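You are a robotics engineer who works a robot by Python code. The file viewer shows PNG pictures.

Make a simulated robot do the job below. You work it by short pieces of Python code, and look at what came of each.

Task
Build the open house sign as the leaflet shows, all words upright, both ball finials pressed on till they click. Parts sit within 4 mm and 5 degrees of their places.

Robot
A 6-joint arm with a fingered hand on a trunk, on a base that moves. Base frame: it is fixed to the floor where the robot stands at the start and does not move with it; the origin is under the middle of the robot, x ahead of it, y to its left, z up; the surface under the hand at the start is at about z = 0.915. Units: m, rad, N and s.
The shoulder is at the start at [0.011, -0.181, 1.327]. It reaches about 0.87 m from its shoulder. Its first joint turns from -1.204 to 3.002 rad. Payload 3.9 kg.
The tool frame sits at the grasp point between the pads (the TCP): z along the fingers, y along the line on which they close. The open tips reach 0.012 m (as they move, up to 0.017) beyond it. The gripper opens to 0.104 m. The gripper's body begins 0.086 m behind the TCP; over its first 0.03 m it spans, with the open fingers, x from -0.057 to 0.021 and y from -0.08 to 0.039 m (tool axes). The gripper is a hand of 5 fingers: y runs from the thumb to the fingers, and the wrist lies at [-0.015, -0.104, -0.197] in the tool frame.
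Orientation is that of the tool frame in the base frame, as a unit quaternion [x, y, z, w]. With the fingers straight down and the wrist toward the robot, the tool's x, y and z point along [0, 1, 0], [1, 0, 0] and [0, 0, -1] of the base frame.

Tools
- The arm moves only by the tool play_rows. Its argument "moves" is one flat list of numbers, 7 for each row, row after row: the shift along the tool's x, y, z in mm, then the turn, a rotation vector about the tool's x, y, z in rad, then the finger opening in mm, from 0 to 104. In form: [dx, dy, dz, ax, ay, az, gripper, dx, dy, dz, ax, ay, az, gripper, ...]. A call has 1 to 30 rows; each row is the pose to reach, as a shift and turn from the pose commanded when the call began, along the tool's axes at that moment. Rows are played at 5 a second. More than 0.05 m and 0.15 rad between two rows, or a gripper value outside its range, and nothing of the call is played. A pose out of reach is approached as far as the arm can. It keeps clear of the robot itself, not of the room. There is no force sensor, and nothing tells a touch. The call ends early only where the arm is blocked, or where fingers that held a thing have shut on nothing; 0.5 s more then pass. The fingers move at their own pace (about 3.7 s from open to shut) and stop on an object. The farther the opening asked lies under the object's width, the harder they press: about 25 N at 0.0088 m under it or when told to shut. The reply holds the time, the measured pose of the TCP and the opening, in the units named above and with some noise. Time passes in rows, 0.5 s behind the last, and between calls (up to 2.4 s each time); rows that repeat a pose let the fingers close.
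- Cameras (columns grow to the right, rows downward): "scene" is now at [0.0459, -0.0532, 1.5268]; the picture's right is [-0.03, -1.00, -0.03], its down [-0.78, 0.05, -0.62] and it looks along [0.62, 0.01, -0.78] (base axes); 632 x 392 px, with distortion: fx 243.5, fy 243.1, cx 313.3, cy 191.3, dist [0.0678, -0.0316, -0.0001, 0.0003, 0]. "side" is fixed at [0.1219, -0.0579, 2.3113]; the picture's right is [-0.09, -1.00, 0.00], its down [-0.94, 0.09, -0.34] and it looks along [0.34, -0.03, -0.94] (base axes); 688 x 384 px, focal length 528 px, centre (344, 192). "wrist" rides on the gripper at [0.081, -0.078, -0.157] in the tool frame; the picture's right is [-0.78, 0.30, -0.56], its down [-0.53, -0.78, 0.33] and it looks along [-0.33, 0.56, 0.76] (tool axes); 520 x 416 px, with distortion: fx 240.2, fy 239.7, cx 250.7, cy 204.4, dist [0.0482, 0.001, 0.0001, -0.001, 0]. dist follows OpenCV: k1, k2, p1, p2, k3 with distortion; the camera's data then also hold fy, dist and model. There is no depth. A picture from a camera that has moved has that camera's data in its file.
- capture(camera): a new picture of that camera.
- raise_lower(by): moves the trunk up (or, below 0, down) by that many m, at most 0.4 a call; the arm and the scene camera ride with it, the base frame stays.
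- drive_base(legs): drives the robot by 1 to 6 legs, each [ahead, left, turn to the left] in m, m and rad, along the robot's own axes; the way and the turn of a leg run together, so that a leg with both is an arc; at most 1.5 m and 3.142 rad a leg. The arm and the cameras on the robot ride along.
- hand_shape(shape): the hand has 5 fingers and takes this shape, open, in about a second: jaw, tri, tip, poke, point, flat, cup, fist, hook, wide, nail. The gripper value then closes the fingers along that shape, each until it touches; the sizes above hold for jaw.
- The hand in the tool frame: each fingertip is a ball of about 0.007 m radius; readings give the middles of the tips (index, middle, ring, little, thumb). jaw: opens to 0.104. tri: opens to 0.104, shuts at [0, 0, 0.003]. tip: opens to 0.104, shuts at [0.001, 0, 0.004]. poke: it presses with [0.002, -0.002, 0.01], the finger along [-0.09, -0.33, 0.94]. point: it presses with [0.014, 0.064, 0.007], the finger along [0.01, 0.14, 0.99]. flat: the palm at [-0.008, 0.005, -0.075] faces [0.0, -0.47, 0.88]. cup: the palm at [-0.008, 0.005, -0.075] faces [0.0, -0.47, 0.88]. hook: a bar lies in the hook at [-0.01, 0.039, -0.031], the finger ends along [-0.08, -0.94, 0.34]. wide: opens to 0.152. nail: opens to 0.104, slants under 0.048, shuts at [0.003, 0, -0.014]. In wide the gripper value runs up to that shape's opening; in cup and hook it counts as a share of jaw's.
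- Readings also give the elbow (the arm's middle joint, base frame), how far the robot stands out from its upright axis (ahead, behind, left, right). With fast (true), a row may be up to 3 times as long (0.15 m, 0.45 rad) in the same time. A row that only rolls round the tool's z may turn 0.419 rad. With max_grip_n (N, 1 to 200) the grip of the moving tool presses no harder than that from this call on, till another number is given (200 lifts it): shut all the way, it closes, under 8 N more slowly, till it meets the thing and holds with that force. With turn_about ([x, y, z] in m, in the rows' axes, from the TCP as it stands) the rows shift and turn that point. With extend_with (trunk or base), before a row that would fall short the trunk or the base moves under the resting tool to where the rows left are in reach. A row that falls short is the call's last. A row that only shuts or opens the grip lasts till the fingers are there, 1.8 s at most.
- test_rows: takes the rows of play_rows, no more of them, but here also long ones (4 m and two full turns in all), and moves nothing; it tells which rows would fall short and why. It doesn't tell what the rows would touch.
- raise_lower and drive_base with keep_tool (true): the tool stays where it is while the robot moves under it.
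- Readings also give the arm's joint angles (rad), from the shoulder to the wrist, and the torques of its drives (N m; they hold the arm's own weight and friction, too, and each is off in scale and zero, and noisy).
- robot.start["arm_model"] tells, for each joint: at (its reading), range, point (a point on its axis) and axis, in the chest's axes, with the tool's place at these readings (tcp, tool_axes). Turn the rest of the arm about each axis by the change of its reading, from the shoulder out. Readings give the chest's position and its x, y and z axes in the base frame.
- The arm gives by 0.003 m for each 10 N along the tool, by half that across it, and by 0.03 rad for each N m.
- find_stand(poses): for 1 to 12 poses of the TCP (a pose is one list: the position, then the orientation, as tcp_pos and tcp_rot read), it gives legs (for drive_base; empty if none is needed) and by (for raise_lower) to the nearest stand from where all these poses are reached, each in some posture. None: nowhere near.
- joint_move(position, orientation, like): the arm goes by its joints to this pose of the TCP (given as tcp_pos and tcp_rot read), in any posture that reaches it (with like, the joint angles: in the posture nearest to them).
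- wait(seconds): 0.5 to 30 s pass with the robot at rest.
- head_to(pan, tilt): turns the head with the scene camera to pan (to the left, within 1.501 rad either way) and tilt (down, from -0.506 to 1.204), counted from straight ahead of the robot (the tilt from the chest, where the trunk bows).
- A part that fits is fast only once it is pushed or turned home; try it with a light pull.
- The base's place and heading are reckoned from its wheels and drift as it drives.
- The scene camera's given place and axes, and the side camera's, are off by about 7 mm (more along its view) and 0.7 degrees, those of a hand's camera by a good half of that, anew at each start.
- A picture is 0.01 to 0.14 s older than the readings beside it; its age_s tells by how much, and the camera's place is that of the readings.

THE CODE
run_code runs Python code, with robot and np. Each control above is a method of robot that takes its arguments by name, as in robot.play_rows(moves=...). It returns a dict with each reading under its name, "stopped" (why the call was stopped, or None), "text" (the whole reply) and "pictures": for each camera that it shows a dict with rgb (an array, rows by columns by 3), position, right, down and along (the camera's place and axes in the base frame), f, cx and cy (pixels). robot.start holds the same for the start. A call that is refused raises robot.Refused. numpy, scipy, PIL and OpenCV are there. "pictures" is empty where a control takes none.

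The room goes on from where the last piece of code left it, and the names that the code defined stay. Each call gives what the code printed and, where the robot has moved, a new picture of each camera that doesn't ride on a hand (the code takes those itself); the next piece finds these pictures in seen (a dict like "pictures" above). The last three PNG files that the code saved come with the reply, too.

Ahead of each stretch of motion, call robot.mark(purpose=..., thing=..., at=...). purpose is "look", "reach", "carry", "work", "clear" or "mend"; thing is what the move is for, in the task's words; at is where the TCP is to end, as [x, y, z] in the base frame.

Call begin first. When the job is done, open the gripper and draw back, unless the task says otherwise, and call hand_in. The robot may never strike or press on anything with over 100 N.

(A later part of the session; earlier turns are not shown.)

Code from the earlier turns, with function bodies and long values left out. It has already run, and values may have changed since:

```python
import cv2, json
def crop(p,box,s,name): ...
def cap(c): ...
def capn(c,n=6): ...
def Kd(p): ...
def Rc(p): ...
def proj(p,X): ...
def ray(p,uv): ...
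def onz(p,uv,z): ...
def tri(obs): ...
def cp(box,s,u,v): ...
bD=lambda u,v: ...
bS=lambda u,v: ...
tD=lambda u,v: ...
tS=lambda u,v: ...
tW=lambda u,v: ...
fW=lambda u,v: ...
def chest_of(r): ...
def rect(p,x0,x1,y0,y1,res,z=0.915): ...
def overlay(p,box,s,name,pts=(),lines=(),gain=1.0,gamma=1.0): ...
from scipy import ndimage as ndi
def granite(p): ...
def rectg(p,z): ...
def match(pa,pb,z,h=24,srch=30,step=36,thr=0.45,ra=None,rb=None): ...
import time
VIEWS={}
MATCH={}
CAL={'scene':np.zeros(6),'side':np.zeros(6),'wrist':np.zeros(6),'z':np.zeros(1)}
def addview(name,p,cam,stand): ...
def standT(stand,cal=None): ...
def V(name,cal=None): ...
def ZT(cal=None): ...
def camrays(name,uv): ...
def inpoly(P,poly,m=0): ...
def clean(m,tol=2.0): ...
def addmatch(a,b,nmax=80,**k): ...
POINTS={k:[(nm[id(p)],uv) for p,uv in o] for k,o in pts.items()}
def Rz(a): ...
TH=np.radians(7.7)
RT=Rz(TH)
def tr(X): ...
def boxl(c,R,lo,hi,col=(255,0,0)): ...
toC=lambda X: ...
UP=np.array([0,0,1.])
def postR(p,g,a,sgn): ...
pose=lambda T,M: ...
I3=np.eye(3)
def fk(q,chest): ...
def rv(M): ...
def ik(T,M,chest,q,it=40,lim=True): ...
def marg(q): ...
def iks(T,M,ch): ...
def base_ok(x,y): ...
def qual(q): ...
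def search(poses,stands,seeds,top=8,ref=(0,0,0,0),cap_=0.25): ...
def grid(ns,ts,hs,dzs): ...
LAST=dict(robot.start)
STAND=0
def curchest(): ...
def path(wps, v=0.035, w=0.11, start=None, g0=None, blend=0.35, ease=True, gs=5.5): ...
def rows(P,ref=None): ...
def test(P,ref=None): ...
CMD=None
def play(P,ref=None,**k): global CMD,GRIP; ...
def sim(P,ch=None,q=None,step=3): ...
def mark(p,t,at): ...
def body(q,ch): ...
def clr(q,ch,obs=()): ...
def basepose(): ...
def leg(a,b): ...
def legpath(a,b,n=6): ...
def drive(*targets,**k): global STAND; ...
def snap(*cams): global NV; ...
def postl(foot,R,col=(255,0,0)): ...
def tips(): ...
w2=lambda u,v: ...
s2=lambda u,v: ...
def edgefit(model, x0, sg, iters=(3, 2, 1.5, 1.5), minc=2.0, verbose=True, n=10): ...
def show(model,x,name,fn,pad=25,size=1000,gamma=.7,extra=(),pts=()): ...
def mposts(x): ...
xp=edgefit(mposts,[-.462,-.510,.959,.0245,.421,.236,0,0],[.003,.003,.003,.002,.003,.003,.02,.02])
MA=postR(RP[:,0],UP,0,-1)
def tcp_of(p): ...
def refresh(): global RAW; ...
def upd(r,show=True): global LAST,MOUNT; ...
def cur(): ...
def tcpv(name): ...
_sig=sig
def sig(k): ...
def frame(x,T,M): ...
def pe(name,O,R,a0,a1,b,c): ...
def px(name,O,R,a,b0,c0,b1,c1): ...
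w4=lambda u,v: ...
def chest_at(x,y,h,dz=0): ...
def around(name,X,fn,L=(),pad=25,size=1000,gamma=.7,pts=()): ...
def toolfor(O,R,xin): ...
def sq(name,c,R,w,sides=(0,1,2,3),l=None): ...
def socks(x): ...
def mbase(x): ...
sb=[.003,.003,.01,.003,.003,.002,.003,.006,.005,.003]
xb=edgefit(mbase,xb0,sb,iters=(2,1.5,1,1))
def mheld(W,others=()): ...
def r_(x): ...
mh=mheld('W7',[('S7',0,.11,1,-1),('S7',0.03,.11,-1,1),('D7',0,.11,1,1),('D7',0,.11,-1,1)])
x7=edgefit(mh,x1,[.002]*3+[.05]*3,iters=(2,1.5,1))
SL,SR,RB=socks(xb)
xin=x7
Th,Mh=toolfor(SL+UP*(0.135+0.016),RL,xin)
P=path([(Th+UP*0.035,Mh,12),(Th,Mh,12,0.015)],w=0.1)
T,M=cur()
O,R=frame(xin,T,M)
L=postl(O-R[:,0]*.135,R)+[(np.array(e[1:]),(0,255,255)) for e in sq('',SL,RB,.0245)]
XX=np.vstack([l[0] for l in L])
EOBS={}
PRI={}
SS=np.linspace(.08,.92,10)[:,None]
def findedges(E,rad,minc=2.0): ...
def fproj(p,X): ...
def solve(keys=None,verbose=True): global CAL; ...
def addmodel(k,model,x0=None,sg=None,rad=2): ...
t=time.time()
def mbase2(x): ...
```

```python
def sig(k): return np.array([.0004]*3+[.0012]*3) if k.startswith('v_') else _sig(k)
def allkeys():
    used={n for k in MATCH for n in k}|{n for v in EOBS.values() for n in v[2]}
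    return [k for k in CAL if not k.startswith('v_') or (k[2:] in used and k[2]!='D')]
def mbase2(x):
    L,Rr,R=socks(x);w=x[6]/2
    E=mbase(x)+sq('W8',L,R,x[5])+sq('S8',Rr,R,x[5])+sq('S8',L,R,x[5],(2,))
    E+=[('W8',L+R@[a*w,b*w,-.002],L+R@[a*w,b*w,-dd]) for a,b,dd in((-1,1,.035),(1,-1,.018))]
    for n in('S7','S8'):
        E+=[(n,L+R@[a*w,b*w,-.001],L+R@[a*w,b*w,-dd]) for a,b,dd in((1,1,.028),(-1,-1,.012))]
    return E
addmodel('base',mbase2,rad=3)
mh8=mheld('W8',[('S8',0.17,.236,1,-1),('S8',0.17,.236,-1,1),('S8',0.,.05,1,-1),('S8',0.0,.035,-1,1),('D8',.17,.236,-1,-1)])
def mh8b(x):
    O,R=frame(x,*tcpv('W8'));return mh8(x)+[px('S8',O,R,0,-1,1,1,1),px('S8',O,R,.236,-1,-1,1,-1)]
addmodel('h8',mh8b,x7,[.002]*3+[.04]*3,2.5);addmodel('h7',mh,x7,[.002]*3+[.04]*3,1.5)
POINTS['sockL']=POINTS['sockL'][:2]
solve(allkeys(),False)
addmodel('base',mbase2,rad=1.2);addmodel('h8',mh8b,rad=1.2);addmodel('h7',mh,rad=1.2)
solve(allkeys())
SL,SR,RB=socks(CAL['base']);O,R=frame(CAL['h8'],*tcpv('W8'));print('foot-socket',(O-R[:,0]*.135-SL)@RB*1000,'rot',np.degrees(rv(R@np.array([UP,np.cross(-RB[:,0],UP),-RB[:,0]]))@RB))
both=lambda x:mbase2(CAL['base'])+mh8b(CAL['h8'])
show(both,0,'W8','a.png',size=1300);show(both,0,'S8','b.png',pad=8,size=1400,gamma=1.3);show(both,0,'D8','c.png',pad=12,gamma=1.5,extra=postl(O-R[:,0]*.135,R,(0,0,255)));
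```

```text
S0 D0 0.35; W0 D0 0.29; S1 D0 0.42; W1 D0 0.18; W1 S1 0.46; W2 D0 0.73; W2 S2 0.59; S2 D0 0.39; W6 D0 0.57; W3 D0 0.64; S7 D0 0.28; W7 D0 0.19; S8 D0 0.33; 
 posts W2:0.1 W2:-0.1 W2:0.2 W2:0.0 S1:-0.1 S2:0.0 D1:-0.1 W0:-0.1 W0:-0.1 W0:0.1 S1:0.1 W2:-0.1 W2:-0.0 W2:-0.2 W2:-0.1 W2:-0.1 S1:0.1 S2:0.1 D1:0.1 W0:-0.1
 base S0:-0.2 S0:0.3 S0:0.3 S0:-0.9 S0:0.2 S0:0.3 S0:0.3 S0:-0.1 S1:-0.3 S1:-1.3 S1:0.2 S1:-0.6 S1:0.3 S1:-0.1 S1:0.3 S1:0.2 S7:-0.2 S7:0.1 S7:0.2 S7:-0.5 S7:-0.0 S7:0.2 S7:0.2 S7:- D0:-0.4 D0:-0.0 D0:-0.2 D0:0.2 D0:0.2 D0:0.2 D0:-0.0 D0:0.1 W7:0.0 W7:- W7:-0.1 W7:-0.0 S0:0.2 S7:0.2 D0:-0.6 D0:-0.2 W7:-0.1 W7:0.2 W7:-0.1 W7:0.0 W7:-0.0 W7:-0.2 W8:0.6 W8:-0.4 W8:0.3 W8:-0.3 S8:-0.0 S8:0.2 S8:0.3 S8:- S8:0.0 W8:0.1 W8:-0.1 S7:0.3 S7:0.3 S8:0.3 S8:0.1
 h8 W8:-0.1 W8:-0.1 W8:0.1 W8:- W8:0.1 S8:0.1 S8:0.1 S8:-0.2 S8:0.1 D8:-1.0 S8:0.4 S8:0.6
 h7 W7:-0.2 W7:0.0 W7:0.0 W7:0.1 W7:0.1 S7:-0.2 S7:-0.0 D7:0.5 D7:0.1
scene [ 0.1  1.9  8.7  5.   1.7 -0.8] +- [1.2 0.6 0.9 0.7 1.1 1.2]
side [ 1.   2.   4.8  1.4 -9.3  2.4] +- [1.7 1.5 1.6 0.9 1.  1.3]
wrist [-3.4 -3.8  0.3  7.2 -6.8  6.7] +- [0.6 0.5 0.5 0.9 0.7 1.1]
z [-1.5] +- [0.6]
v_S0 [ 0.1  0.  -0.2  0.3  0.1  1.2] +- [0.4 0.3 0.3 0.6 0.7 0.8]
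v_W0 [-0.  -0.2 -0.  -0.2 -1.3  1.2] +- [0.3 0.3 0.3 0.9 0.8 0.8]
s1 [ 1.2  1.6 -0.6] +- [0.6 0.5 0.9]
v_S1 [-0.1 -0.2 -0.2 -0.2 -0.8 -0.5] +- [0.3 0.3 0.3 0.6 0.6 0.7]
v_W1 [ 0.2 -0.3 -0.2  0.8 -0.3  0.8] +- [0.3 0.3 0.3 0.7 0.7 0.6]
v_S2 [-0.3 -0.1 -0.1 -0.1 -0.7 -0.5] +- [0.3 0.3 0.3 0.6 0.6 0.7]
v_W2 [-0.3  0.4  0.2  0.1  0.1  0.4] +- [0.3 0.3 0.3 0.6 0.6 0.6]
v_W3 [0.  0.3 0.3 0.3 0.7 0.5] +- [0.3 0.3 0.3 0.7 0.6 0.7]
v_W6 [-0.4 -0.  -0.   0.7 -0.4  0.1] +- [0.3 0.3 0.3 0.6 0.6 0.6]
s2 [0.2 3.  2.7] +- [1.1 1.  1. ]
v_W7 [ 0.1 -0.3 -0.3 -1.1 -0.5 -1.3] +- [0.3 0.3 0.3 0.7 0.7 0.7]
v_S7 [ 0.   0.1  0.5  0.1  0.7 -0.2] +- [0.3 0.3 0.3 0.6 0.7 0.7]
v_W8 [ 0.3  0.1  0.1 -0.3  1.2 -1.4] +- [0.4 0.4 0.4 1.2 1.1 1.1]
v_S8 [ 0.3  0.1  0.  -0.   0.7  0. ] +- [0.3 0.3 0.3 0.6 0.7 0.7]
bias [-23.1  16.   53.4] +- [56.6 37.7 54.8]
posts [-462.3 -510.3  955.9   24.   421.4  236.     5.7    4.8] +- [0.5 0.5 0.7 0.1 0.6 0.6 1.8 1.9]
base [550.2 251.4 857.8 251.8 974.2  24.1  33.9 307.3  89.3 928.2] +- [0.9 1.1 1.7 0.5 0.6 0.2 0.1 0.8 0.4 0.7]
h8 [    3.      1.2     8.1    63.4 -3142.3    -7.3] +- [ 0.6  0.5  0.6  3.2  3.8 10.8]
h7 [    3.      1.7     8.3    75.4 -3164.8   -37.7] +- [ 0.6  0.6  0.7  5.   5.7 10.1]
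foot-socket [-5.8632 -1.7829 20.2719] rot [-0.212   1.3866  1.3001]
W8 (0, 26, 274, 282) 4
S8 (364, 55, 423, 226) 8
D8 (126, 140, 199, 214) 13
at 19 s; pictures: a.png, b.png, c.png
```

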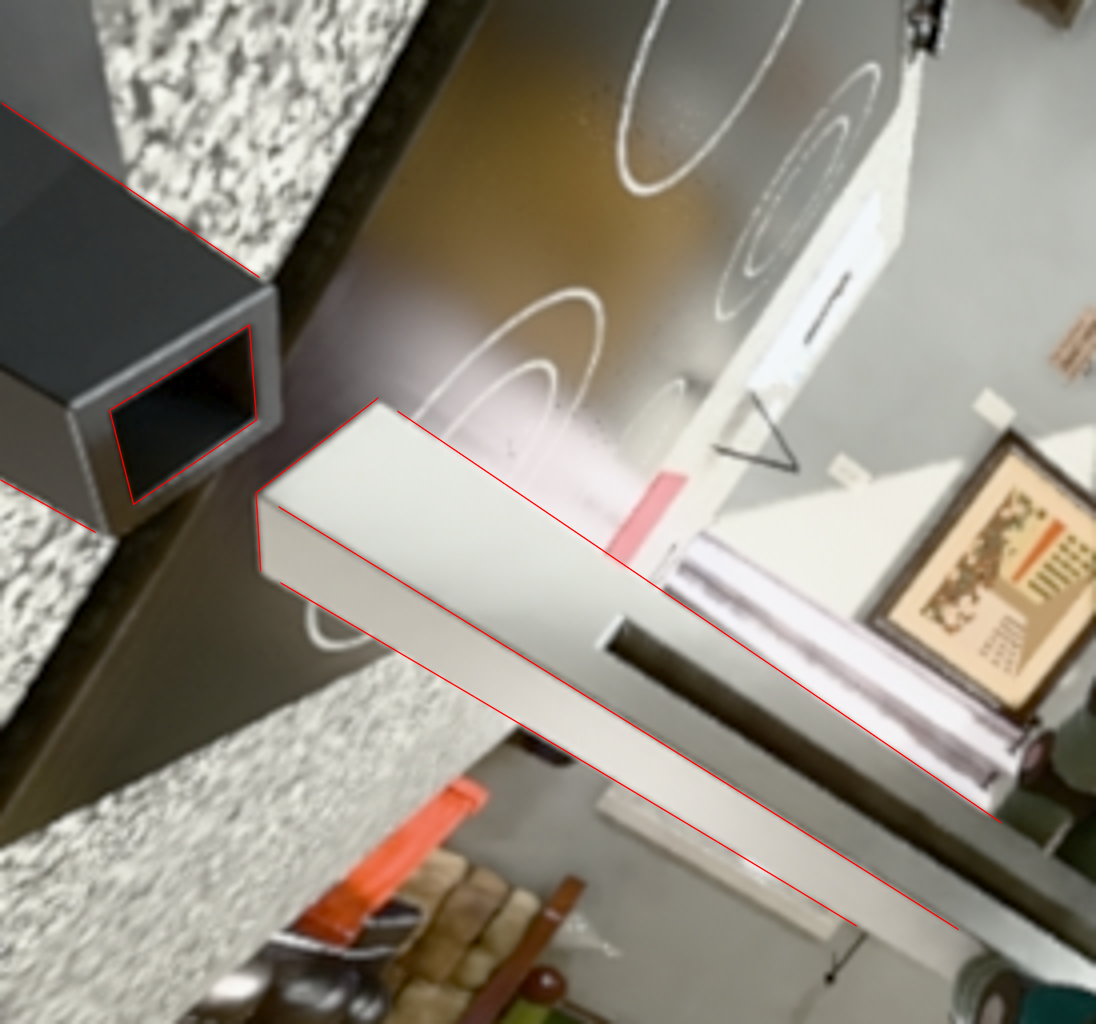

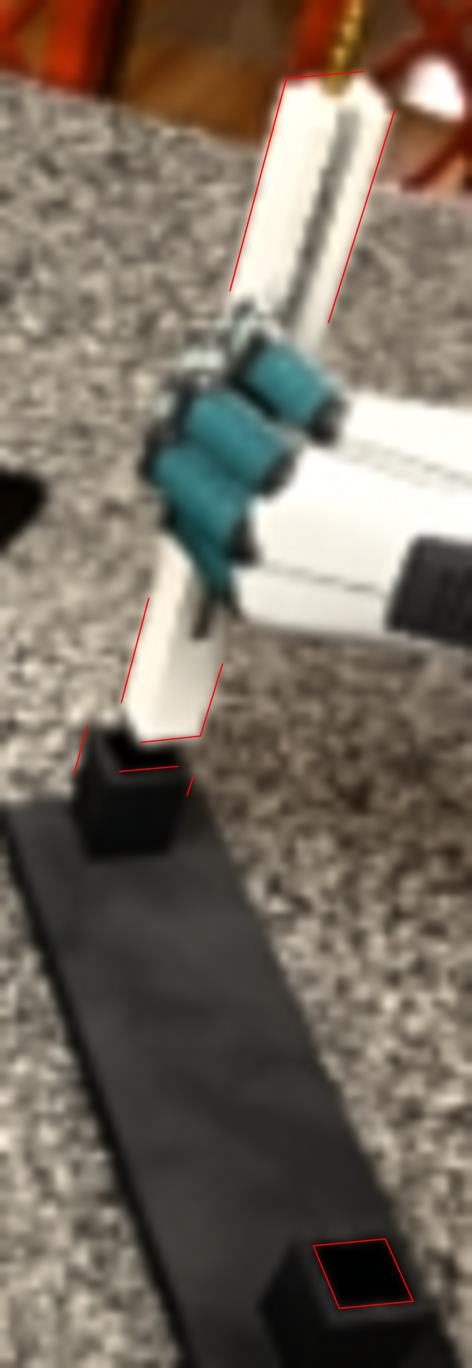

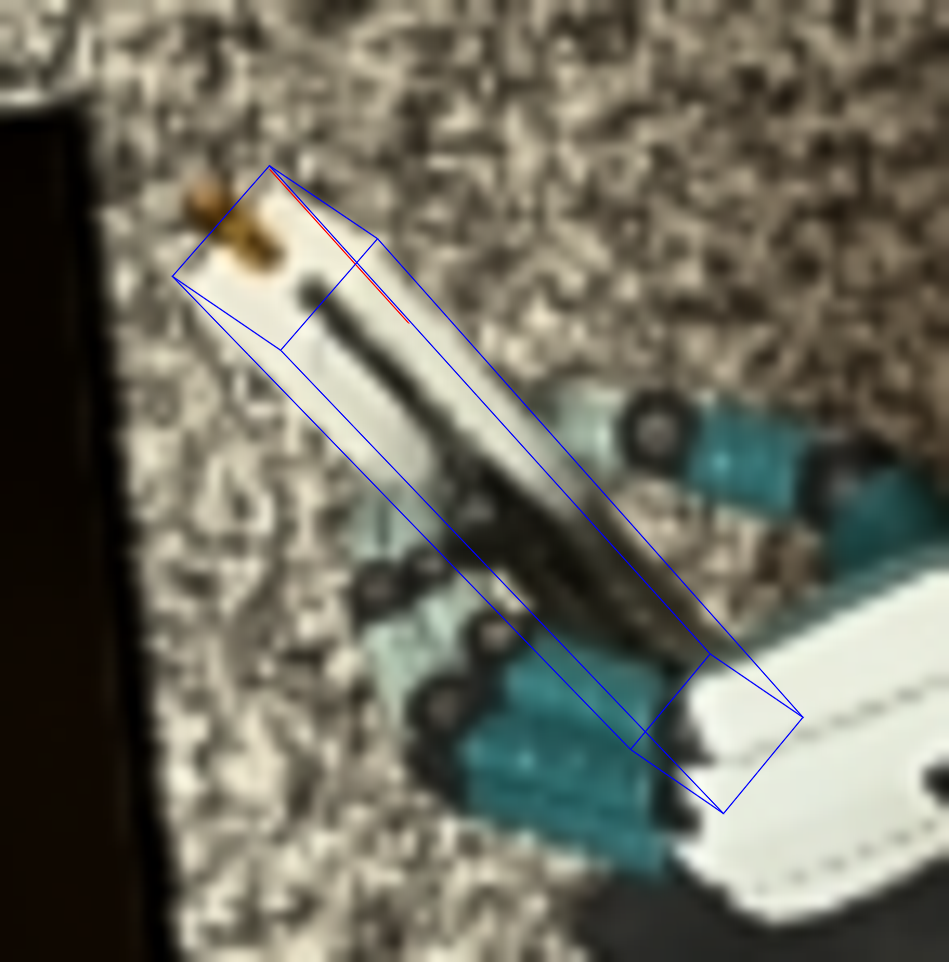

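```python
def upright(g): return np.array([UP,np.cross(g,UP),g]).T
U=RB[:,0];xin=CAL['h8'].copy()
Th,Mh=toolfor(SL+UP*(0.135+0.006),upright(-U),xin)
play(path([(Th,Mh,12)],v=0.008))
```

```text
t 20.3 stop None tcp [0.627  0.3396 1.1181] w 0.0211 q [0.429, 0.463, 0.0, 1.641, 1.51, -0.85, -2.47] tau [13.69, 5.16, 0.56, 8.33, 0.36, 1.02, 0.07]
   err mm [-1.2 -0.1 -0.1] deg [-0.27 -0.32  0.3 ]
at 20 s; pictures: scene, side
```

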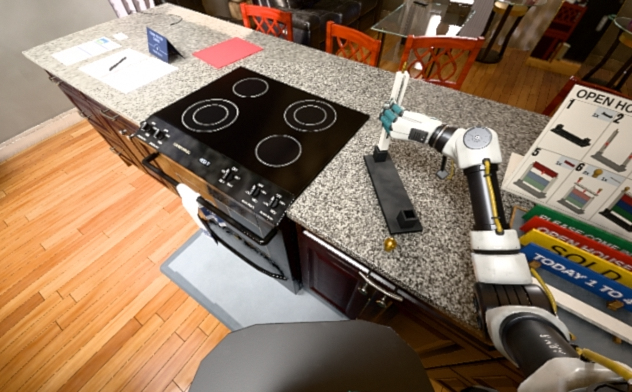

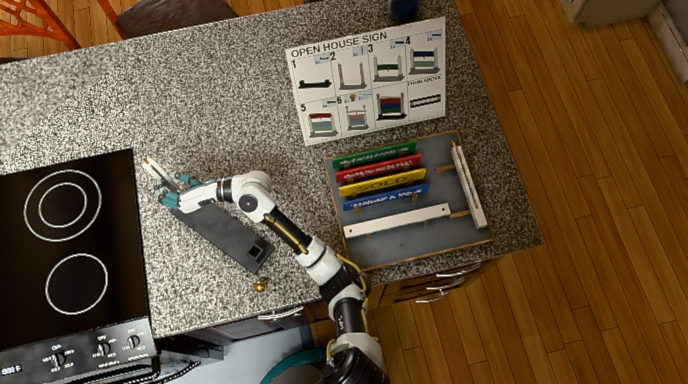

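```python
refresh();snap('wrist','scene','side');print(cur()[0])
def heldL(n):
    W,S='W%d'%n,'S%d'%n;m=mheld(W,[(S,0.17,.236,1,-1),(S,0.17,.236,-1,1),(S,0.012,.05,1,-1),(S,0.012,.035,-1,1)])
    def f(x):
        O,R=frame(x,*tcpv(W));return m(x)+[px(S,O,R,0,-1,1,1,1)]
    return f
def mbase3(x):
    L,Rr,R=socks(x);w=x[6]/2
    E=mbase2(x)+sq('W9',L,R,x[5],(2,3))+sq('S9',Rr,R,x[5])
    E+=[('W9',L+R@[a*w,b*w,-.002],L+R@[a*w,b*w,-dd]) for a,b,dd in((-1,1,.04),(1,-1,.028))]
    E+=[('S9',L+R@[a*w,b*w,-.001],L+R@[a*w,b*w,-dd]) for a,b,dd in((1,1,.028),(-1,-1,.012))]
    return E
addmatch('S9','D0',60)
addmodel('base',mbase3,rad=2);addmodel('h9',heldL(9),xin,[.0007]*3+[.01]*3,2)
solve(allkeys(),False)
addmodel('base',mbase3,rad=1.2);addmodel('h9',heldL(9),rad=1.2);solve(allkeys(),False)
solve(['h9','v_W9','v_S9','base'])
def report(hk,W,which):
    global SL,SR,RB,U
    SL,SR,RB=socks(CAL['base']);U=RB[:,0];O,R=frame(CAL[hk],*tcpv(W));Sx,g=(SL,-U) if which=='L' else (SR,U)
    print('foot-socket',(O-R[:,0]*.135-Sx)@RB*1000,'rot',np.degrees(rv(R@upright(g).T)@RB))
report('h9','W9','L')
both=lambda x:mbase3(CAL['base'])+heldL(9)(CAL['h9'])
show(both,0,'W9','a.png',size=1300);overlay(V('W9'),(0,70,130,200),8,'b.png',gamma=.7);overlay(V('S9'),(362,125,402,170),20,'c.png');
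```

```text
['W9', 'S9', 'D9']
[0.627  0.3396 1.1181]
S9 D0 148 shift [ 0.454  -0.6288] [0.3786 0.3606]
S9 D0 0.34; 
 base S0:-0.2 S0:0.3 S0:0.4 S0:-0.8 S0:0.2 S0:0.3 S0:0.3 S0:-0.1 S1:-0.4 S1:-1.3 S1:0.2 S1:-0.6 S1:0.4 S1:-0.1 S1:0.3 S1:0.3 S7:-0.2 S7:0.2 S7:0.1 S7:-0.6 S7:0.1 S7:0.2 S7:0.2 S7:- D0:-0.4 D0:-0.0 D0:-0.2 D0:0.2 D0:0.3 D0:0.1 D0:0.0 D0:0.1 W7:0.1 W7:-0.2 W7:-0.2 W7:-0.0 S0:0.2 S7:0.2 D0:-0.6 D0:-0.1 W7:-0.0 W7:0.1 W7:-0.1 W7:-0.0 W7:-0.0 W7:-0.2 W8:0.6 W8:-0.4 W8:0.3 W8:-0.2 S8:-0.1 S8:0.2 S8:0.3 S8:- S8:0.1 W8:0.1 W8:-0.2 S7:0.3 S7:0.3 S8:0.2 S8:0.1 W9:0.1 W9:-0.2 S9:0.0 S9:0.1 S9:0.3 S9:- W9:-0.0 W9:-0.0 S9:0.3 S9:0.1
 h9 W9:0.2 W9:-0.0 W9:0.1 W9:-0.1 W9:-0.2 S9:-0.1 S9:0.1 S9:-0.2 S9:0.2 S9:0.2
h9 [    3.3     0.7     8.4    45.5 -3135.9    -7. ] +- [0.2 0.2 0.3 2.8 4.  7.1]
v_W9 [-0.2  0.1  0.1 -0.2 -0.  -0.9] +- [0.3 0.2 0.3 1.1 1.  1. ]
v_S9 [ 0.2  0.1  0.2 -0.   0.5 -0. ] +- [0.3 0.3 0.3 0.4 0.4 0.4]
base [549.9 251.2 858.9 251.4 974.4  24.1  34.  307.1  89.2 928.4] +- [0.1 0.2 0.6 0.2 0.1 0.1 0.1 0.5 0.4 0.3]
foot-socket [-0.9791 -2.542   5.3211] rot [-1.0691  0.3757  0.2319]
W9 (0, 31, 274, 283) 4
at 20 s; pictures: a.png, b.png, c.png
```

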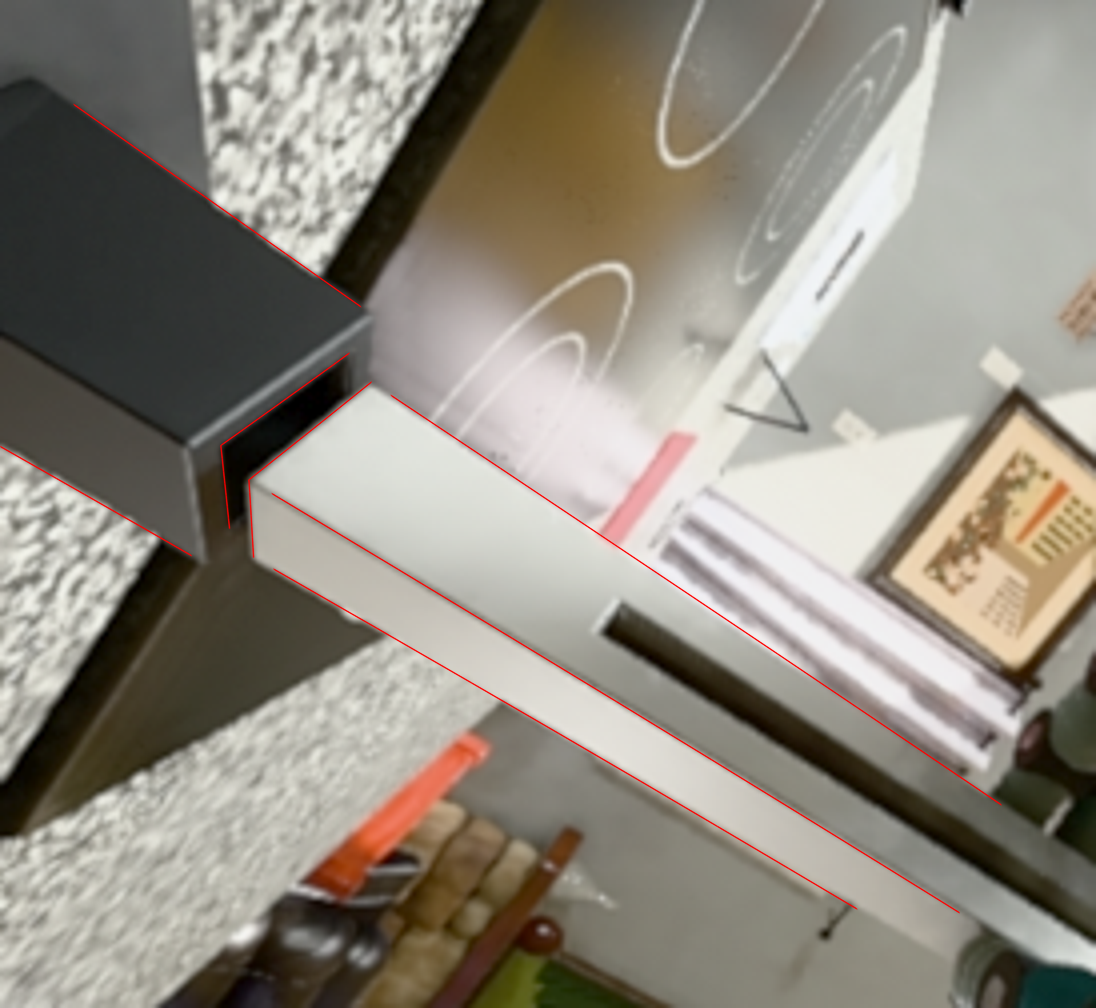

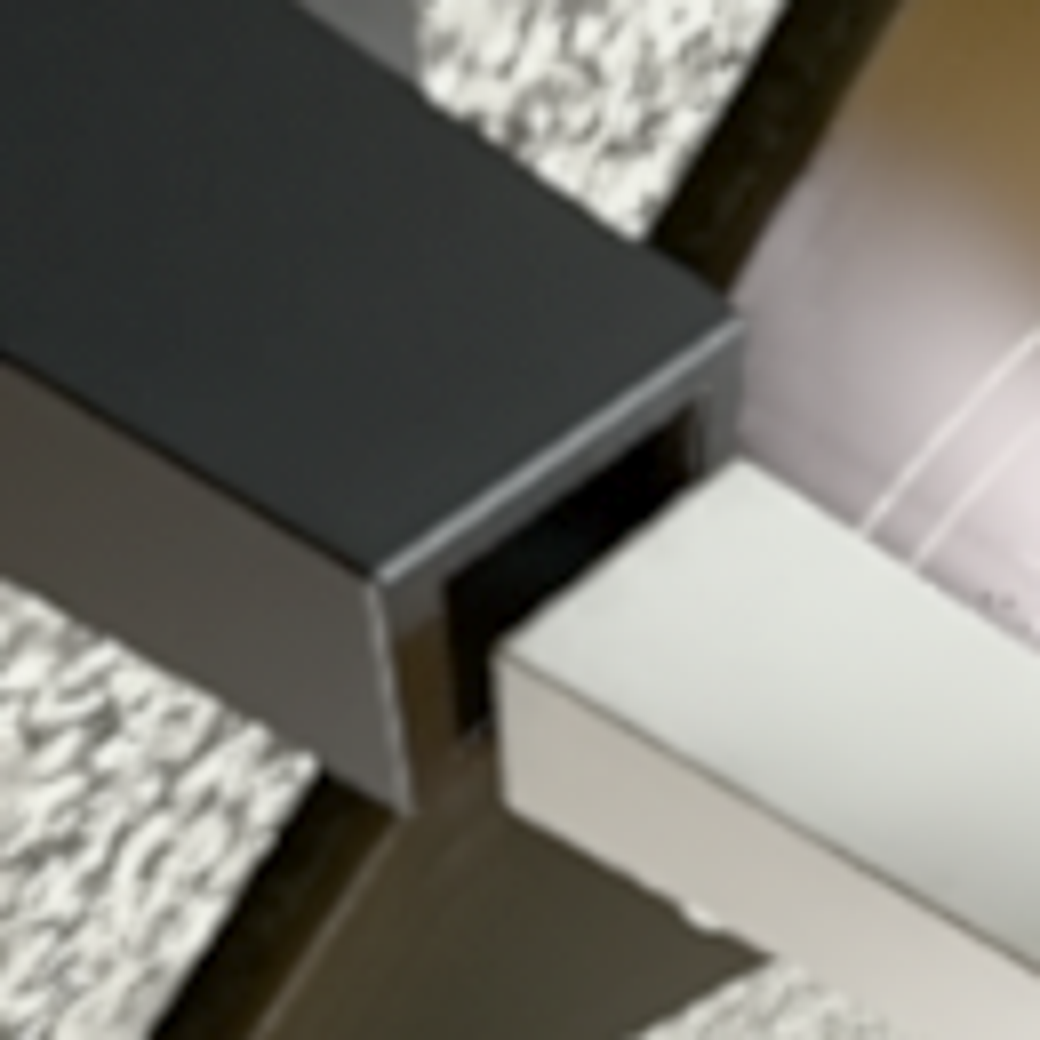

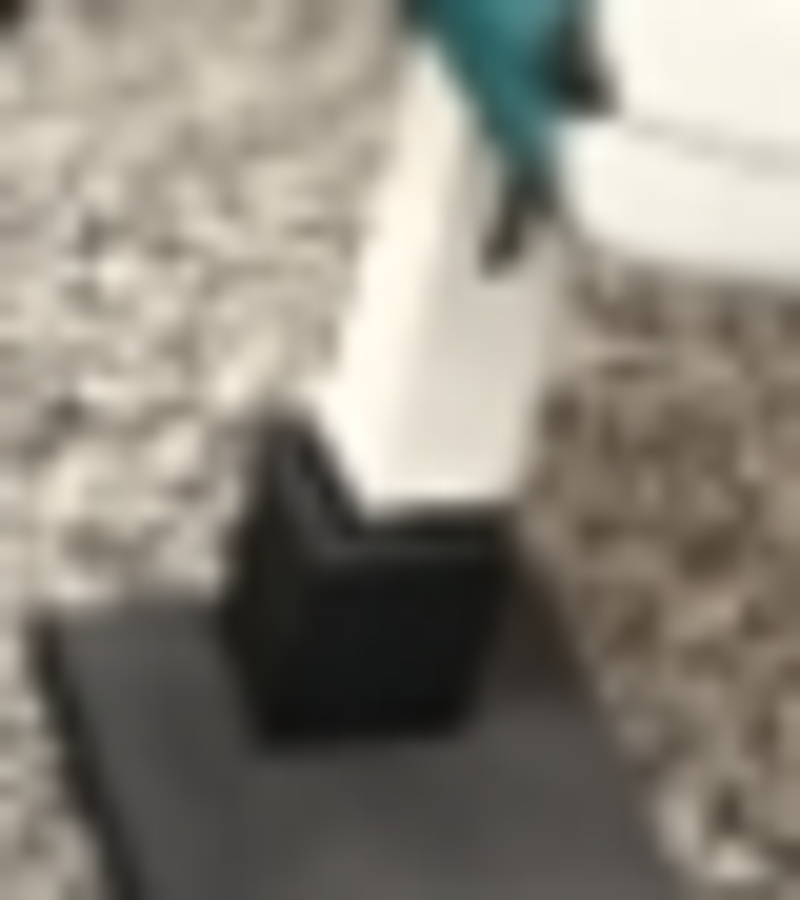

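```python
xin=CAL['h9'].copy()
Th,Mh=toolfor(SL+UP*(0.135+0.004),upright(-U),xin)
mark('work','first post',Th-UP*0.05)
play([(Th,Mh,12),(Th-UP*0.002,Mh,12),(Th-UP*0.005,Mh,12),(Th-UP*0.008,Mh,12)])
snap('wrist','scene');overlay(V('W10'),(0,70,130,200),8,'b.png',gamma=.7);overlay(V('S10'),(362,125,402,170),20,'c.png');print(LAST['fingertips'])
```

```text
t 21.5 stop None tcp [0.6273 0.3397 1.1101] w 0.0211 q [0.415, 0.457, 0.0, 1.625, 1.543, -0.824, -2.508] tau [14.06, 6.0, 0.21, 8.16, 0.46, 1.03, -0.05]
   err mm [0.3 0.2 1.4] deg [ 0.16 -0.06 -0.46]
['W10', 'S10']
[[0.0053, 0.0174, 0.0029], [-0.0109, 0.017, 0.0033], [-0.0284, 0.0174, 0.0002], [-0.0423, 0.0154, -0.0121], [-0.0001, -0.0158, 0.0022]]
at 21 s; pictures: scene, side, b.png, c.png
```

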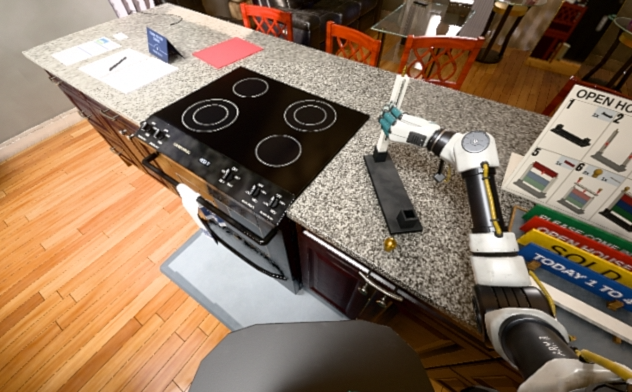

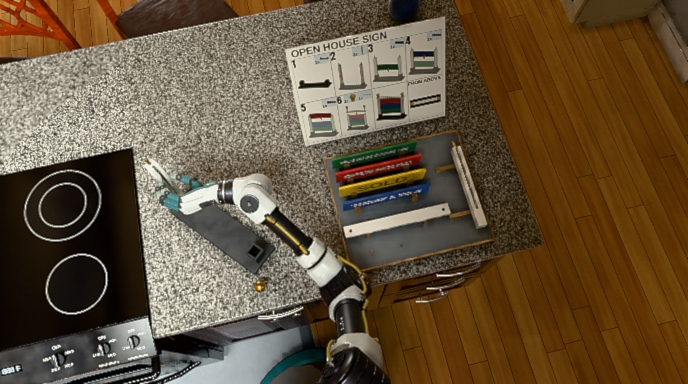

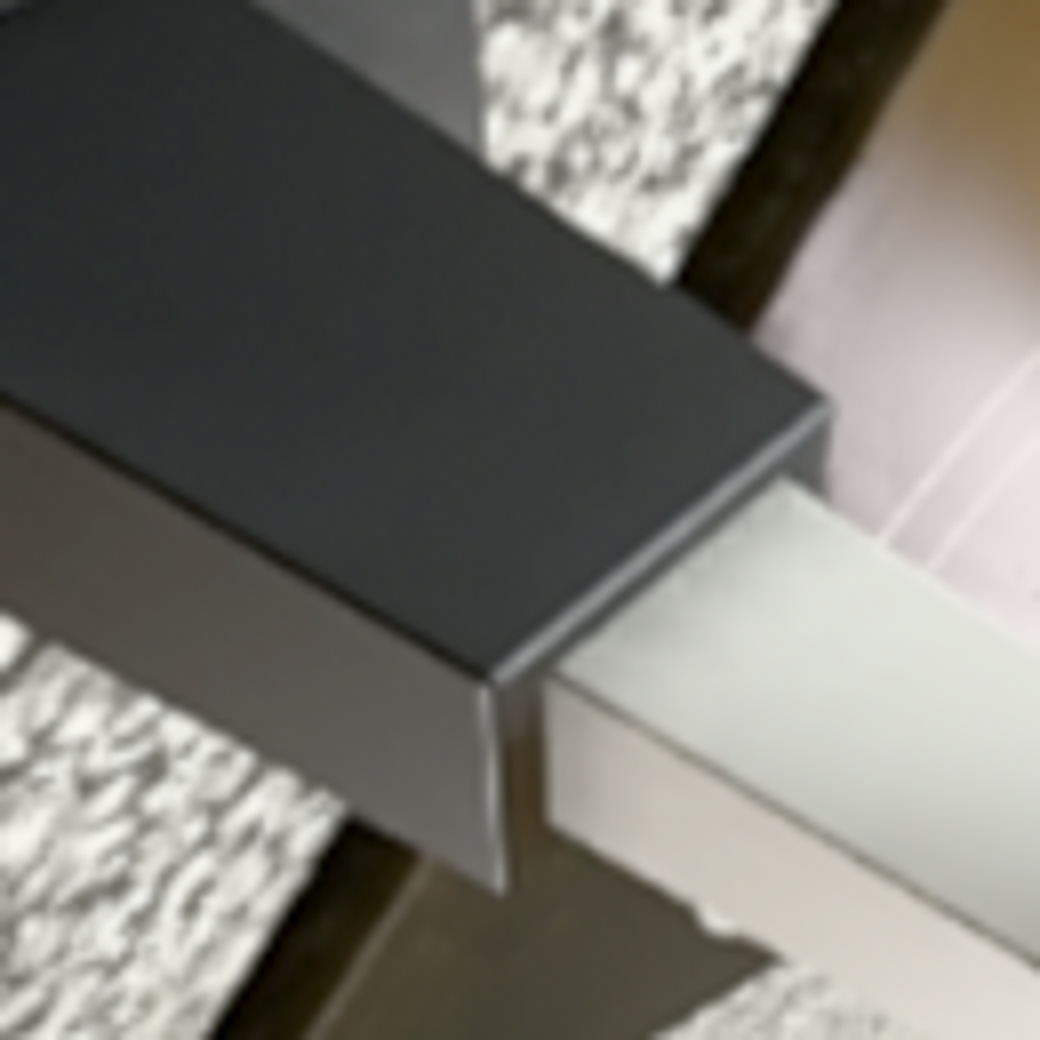

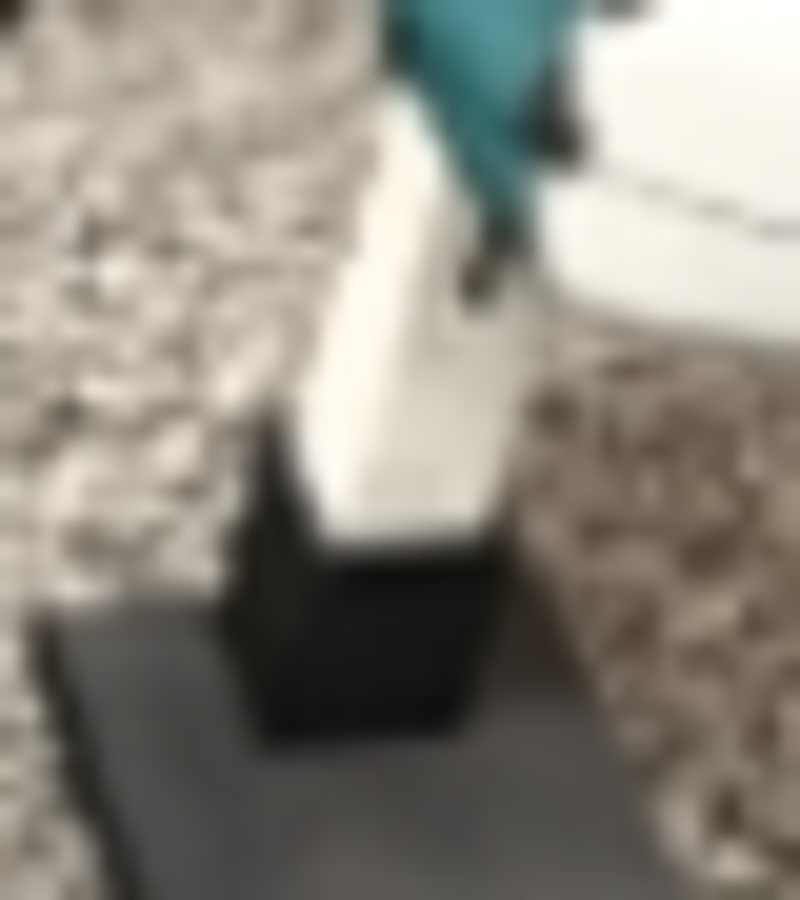

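```python
def shift(pa,pb,c,h=9,s=12):
    g=lambda p:cv2.resize(p['rgb'].astype(np.float32).mean(2),None,fx=4,fy=4,interpolation=cv2.INTER_CUBIC)
    u,v=int(c[0]*4),int(c[1]*4);h*=4;s*=4
    R=cv2.matchTemplate(g(pb)[v-h-s:v+h+s,u-h-s:u+h+s],g(pa)[v-h:v+h,u-h:u+h],cv2.TM_CCOEFF_NORMED);a,b=np.unravel_index(R.argmax(),R.shape)
    return np.array([b-s,a-s])/4,round(float(R.max()),2)
refresh();print(shift(V('W9'),V('W10'),(154,186)))
T,M=cur()
play(path([(Th-UP*0.030,Mh,12)],v=0.008));sh=shift(V('W9'),capn('wrist',3),(154,186));print(sh)
if np.linalg.norm(sh[0])<2.5 and cur()[0][2]-CMD[0][2]<0.003:
    play(path([(Th-UP*0.0505,Mh,12)],v=0.008));print(shift(V('W9'),capn('wrist',3),(154,186)))
snap('wrist','scene');overlay(V('W11'),(0,70,300,300),4,'b.png',gamma=.7);print(LAST['fingertips'])
```

```text
(array([ 0.25, -0.5 ]), 1.0)
t 22.7 stop None tcp [0.6277 0.3396 1.0871] w 0.0211 q [0.407, 0.45, 0.0, 1.566, 1.602, -0.827, -2.602] tau [15.11, 5.75, 0.5, 8.42, 0.54, 0.84, -0.03]
   err mm [0.7 0.1 0.4] deg [0.13 0.08 0.04]
(array([0.25, 0.  ]), 1.0)
t 24.0 stop None tcp [0.6268 0.3393 1.0678] w 0.021 q [0.396, 0.443, 0.0, 1.52, 1.653, -0.826, -2.683] tau [11.45, 4.97, 0.62, 5.57, 0.03, 0.14, 0.04]
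   err mm [-0.2 -0.2  1.6] deg [ 0.4  -0.15  0.12]
(array([1.25, 1.  ]), 0.84)
['W11', 'S11']
[[0.0053, 0.0174, 0.0029], [-0.0109, 0.017, 0.0033], [-0.0284, 0.0174, 0.0002], [-0.0423, 0.0154, -0.0121], [-0.0006, -0.0155, 0.0018]]
at 24 s; pictures: scene, side, b.png
```

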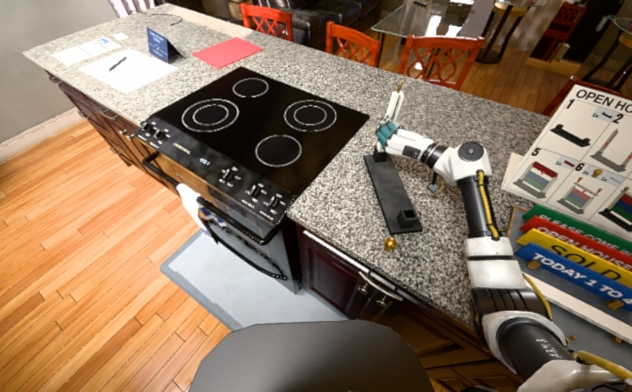

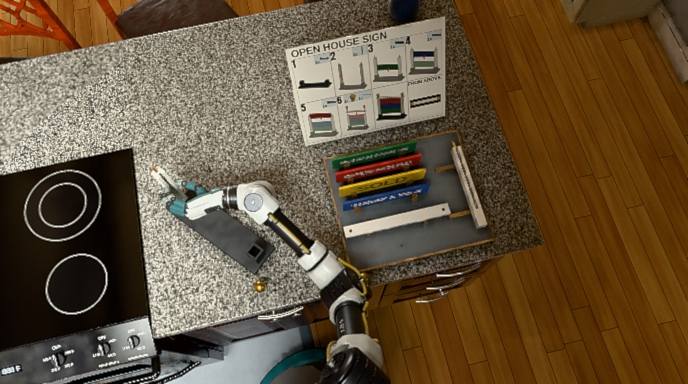

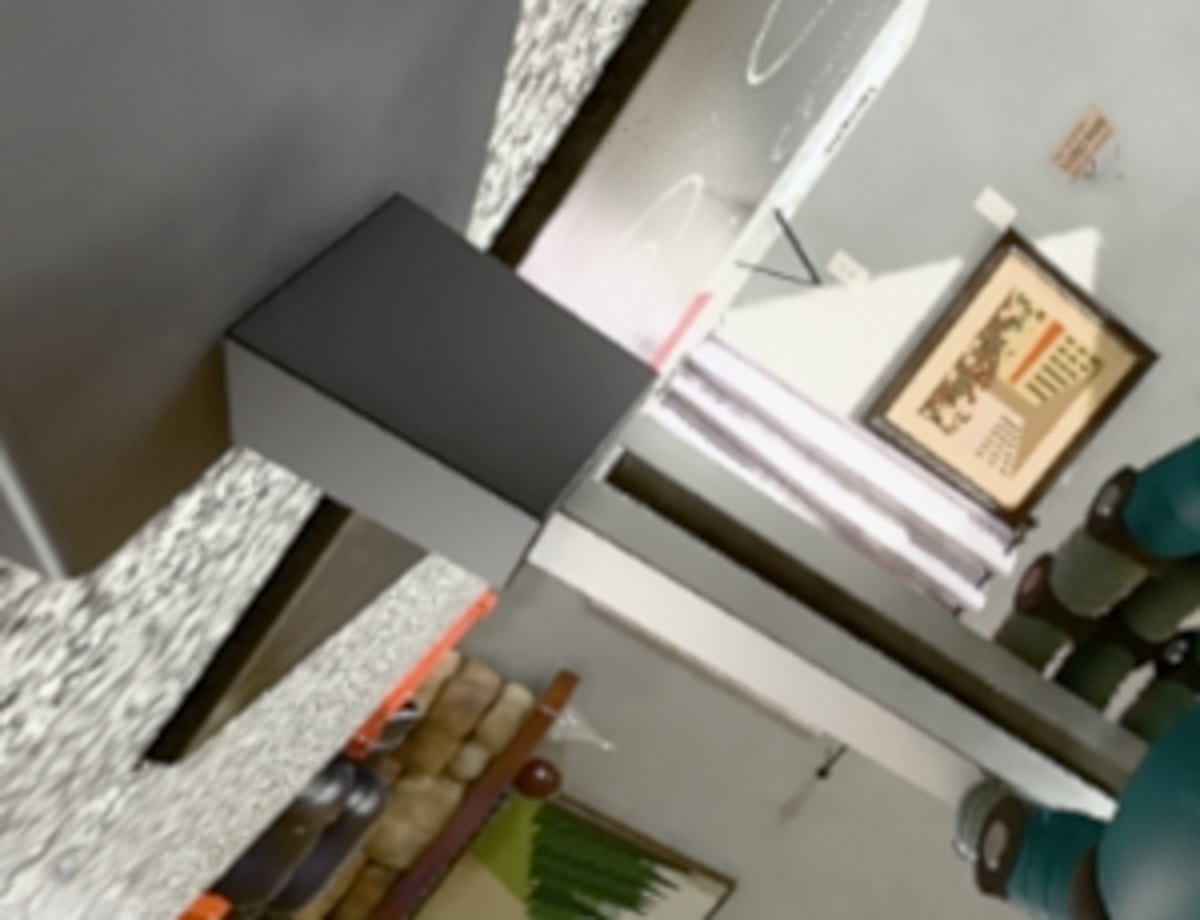

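```python
def carry_over(T,M,st):
    # pose to hold now so that after driving to stand st the tool is at T,M
    b=basepose();R=Rz(b[2]-st[2]);return np.array([b[0],b[1],0])+R@(T-[st[0],st[1],0]),R@M
xp=CAL['posts'];GB=RT@[xp[4]+0.135,xp[1],xp[2]-0.005];print(GB)
stB=(0.037,-0.205,0.46)
T,M=cur()
Tn,Mn=carry_over(GB+UP*0.10,MA,stB)
P=[(T,M,24),(T,M,30),(T,M,36)]+path([(T-U*0.05+UP*0.01,M,44,0.025),(Tn,Mn,44)],g0=36,w=0.12);sim(P);test(P)
mark('clear','first post',Tn)
play(P)
mark('reach','second post',GB)
drive(stB)
```

```text
[ 0.6199 -0.4312  0.951 ]
0 [0.627 0.339 1.068] [ 0.39  0.45  0.    1.54  1.65 -0.82 -2.67] m 0.33  elbow [ 0.33 -0.07  1.06]
3 [0.623 0.334 1.069] [ 0.37  0.47  0.    1.57  1.65 -0.81 -2.65] m 0.35  elbow [ 0.32 -0.08  1.06]
6 [0.595 0.283 1.076] [ 0.18  0.63  0.    1.83  1.61 -0.71 -2.37] m 0.63  elbow [ 0.32 -0.15  1.06]
9 [0.599 0.222 1.07 ] [ 0.1   0.86  0.    1.95  1.49 -0.75 -1.82] m 0.56  elbow [ 0.34 -0.21  1.11]
12 [0.602 0.161 1.064] [ 0.07  1.1   0.    1.94  1.61 -0.86 -1.5 ] m 0.57  elbow [ 0.36 -0.25  1.17]
15 [0.605 0.101 1.059] [ 0.14  1.2   0.    1.82  1.74 -1.13 -1.33] m 0.69  elbow [ 0.37 -0.25  1.21]
18 [0.609 0.04  1.053] [ 0.32  1.12  0.    1.61  1.72 -1.56 -1.18] m 0.45  elbow [ 0.39 -0.22  1.19]
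20 [0.61  0.019 1.051] [ 0.4   1.08  0.    1.52  1.68 -1.71 -1.14] m 0.30  elbow [ 0.39 -0.21  1.19]
21 rows: every row is in reach

t 29.7 stop None tcp [0.6079 0.0192 1.0516] w 0.0421 q [0.419, 1.045, 0.0, 1.51, 1.648, -1.735, -1.134] tau [9.24, 11.8, -0.42, 4.24, 0.11, 0.52, -0.04]
   err mm [-1.8 -0.1  0.6] deg [-0.41  0.37  0.18]
t 32.6 stop None tcp [ 0.6225 -0.4319  1.0529] w 0.0421 q [0.417, 1.042, 0.0, 1.527, 1.639, -1.733, -1.115] tau [10.46, 12.2, 0.21, 4.59, 0.07, 0.61, -0.03]
base [ 0.0427 -0.2051  0.4676] chest [0.0185, -0.2333, 1.3274] [0.0047, -0.0074, 1.0]
at 33 s; pictures: scene, side
```

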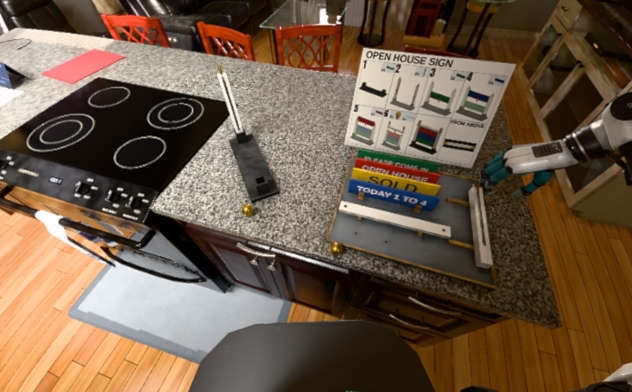

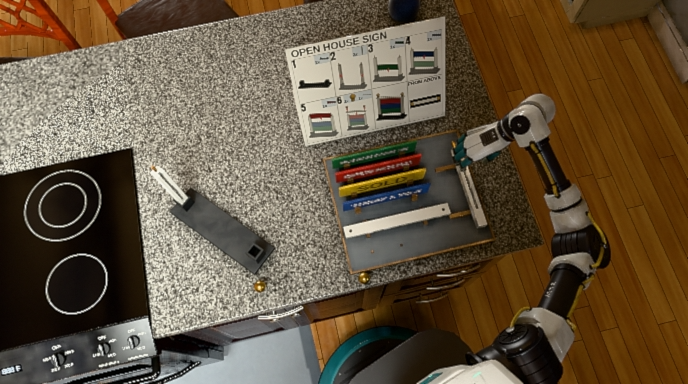

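```python
refresh();W,S,D=snap('wrist','scene','side')
addmatch(S,'D0',80);addmatch(W,'W6',80,h=16,step=14,srch=20);addmatch(W,'D0',60,h=16,step=14,srch=20)
solve(['s%d'%STAND,'v_'+W,'v_'+S])
FB=RT@[xp[4],xp[1]-xp[7]*.135,xp[2]-.012]
overlay(V(W),(0,0,520,416),2.4,'a.png',[(tips(),(0,255,0))],postl(FB,Rz(TH+xp[7])),gamma=.8);print(cur()[0],GB)
```

```text
['W12', 'S12', 'D12']
S12 D0 253 shift [-0.2294  4.8493] [0.7566 1.0846]
W12 W6 989 shift [0.8369 3.3991] [0.5042 1.7957]
W12 D0 871 shift [0.7321 2.8752] [0.6242 1.4282]
S12 D0 0.44; W12 W6 0.43; W12 D0 0.6; 
s3 [1.1 3.9 5.6] +- [0.4 0.4 0.7]
v_W12 [-0.5  0.6  0.2  0.6  1.2 -0.4] +- [0.3 0.3 0.3 0.5 0.3 0.6]
v_S12 [-0.5 -0.1  0.1  0.2 -1.9 -0.4] +- [0.4 0.3 0.3 0.3 0.6 0.7]
[ 0.6247 -0.4299  1.0529] [ 0.6199 -0.4312  0.951 ]
at 33 s; pictures: a.png
```

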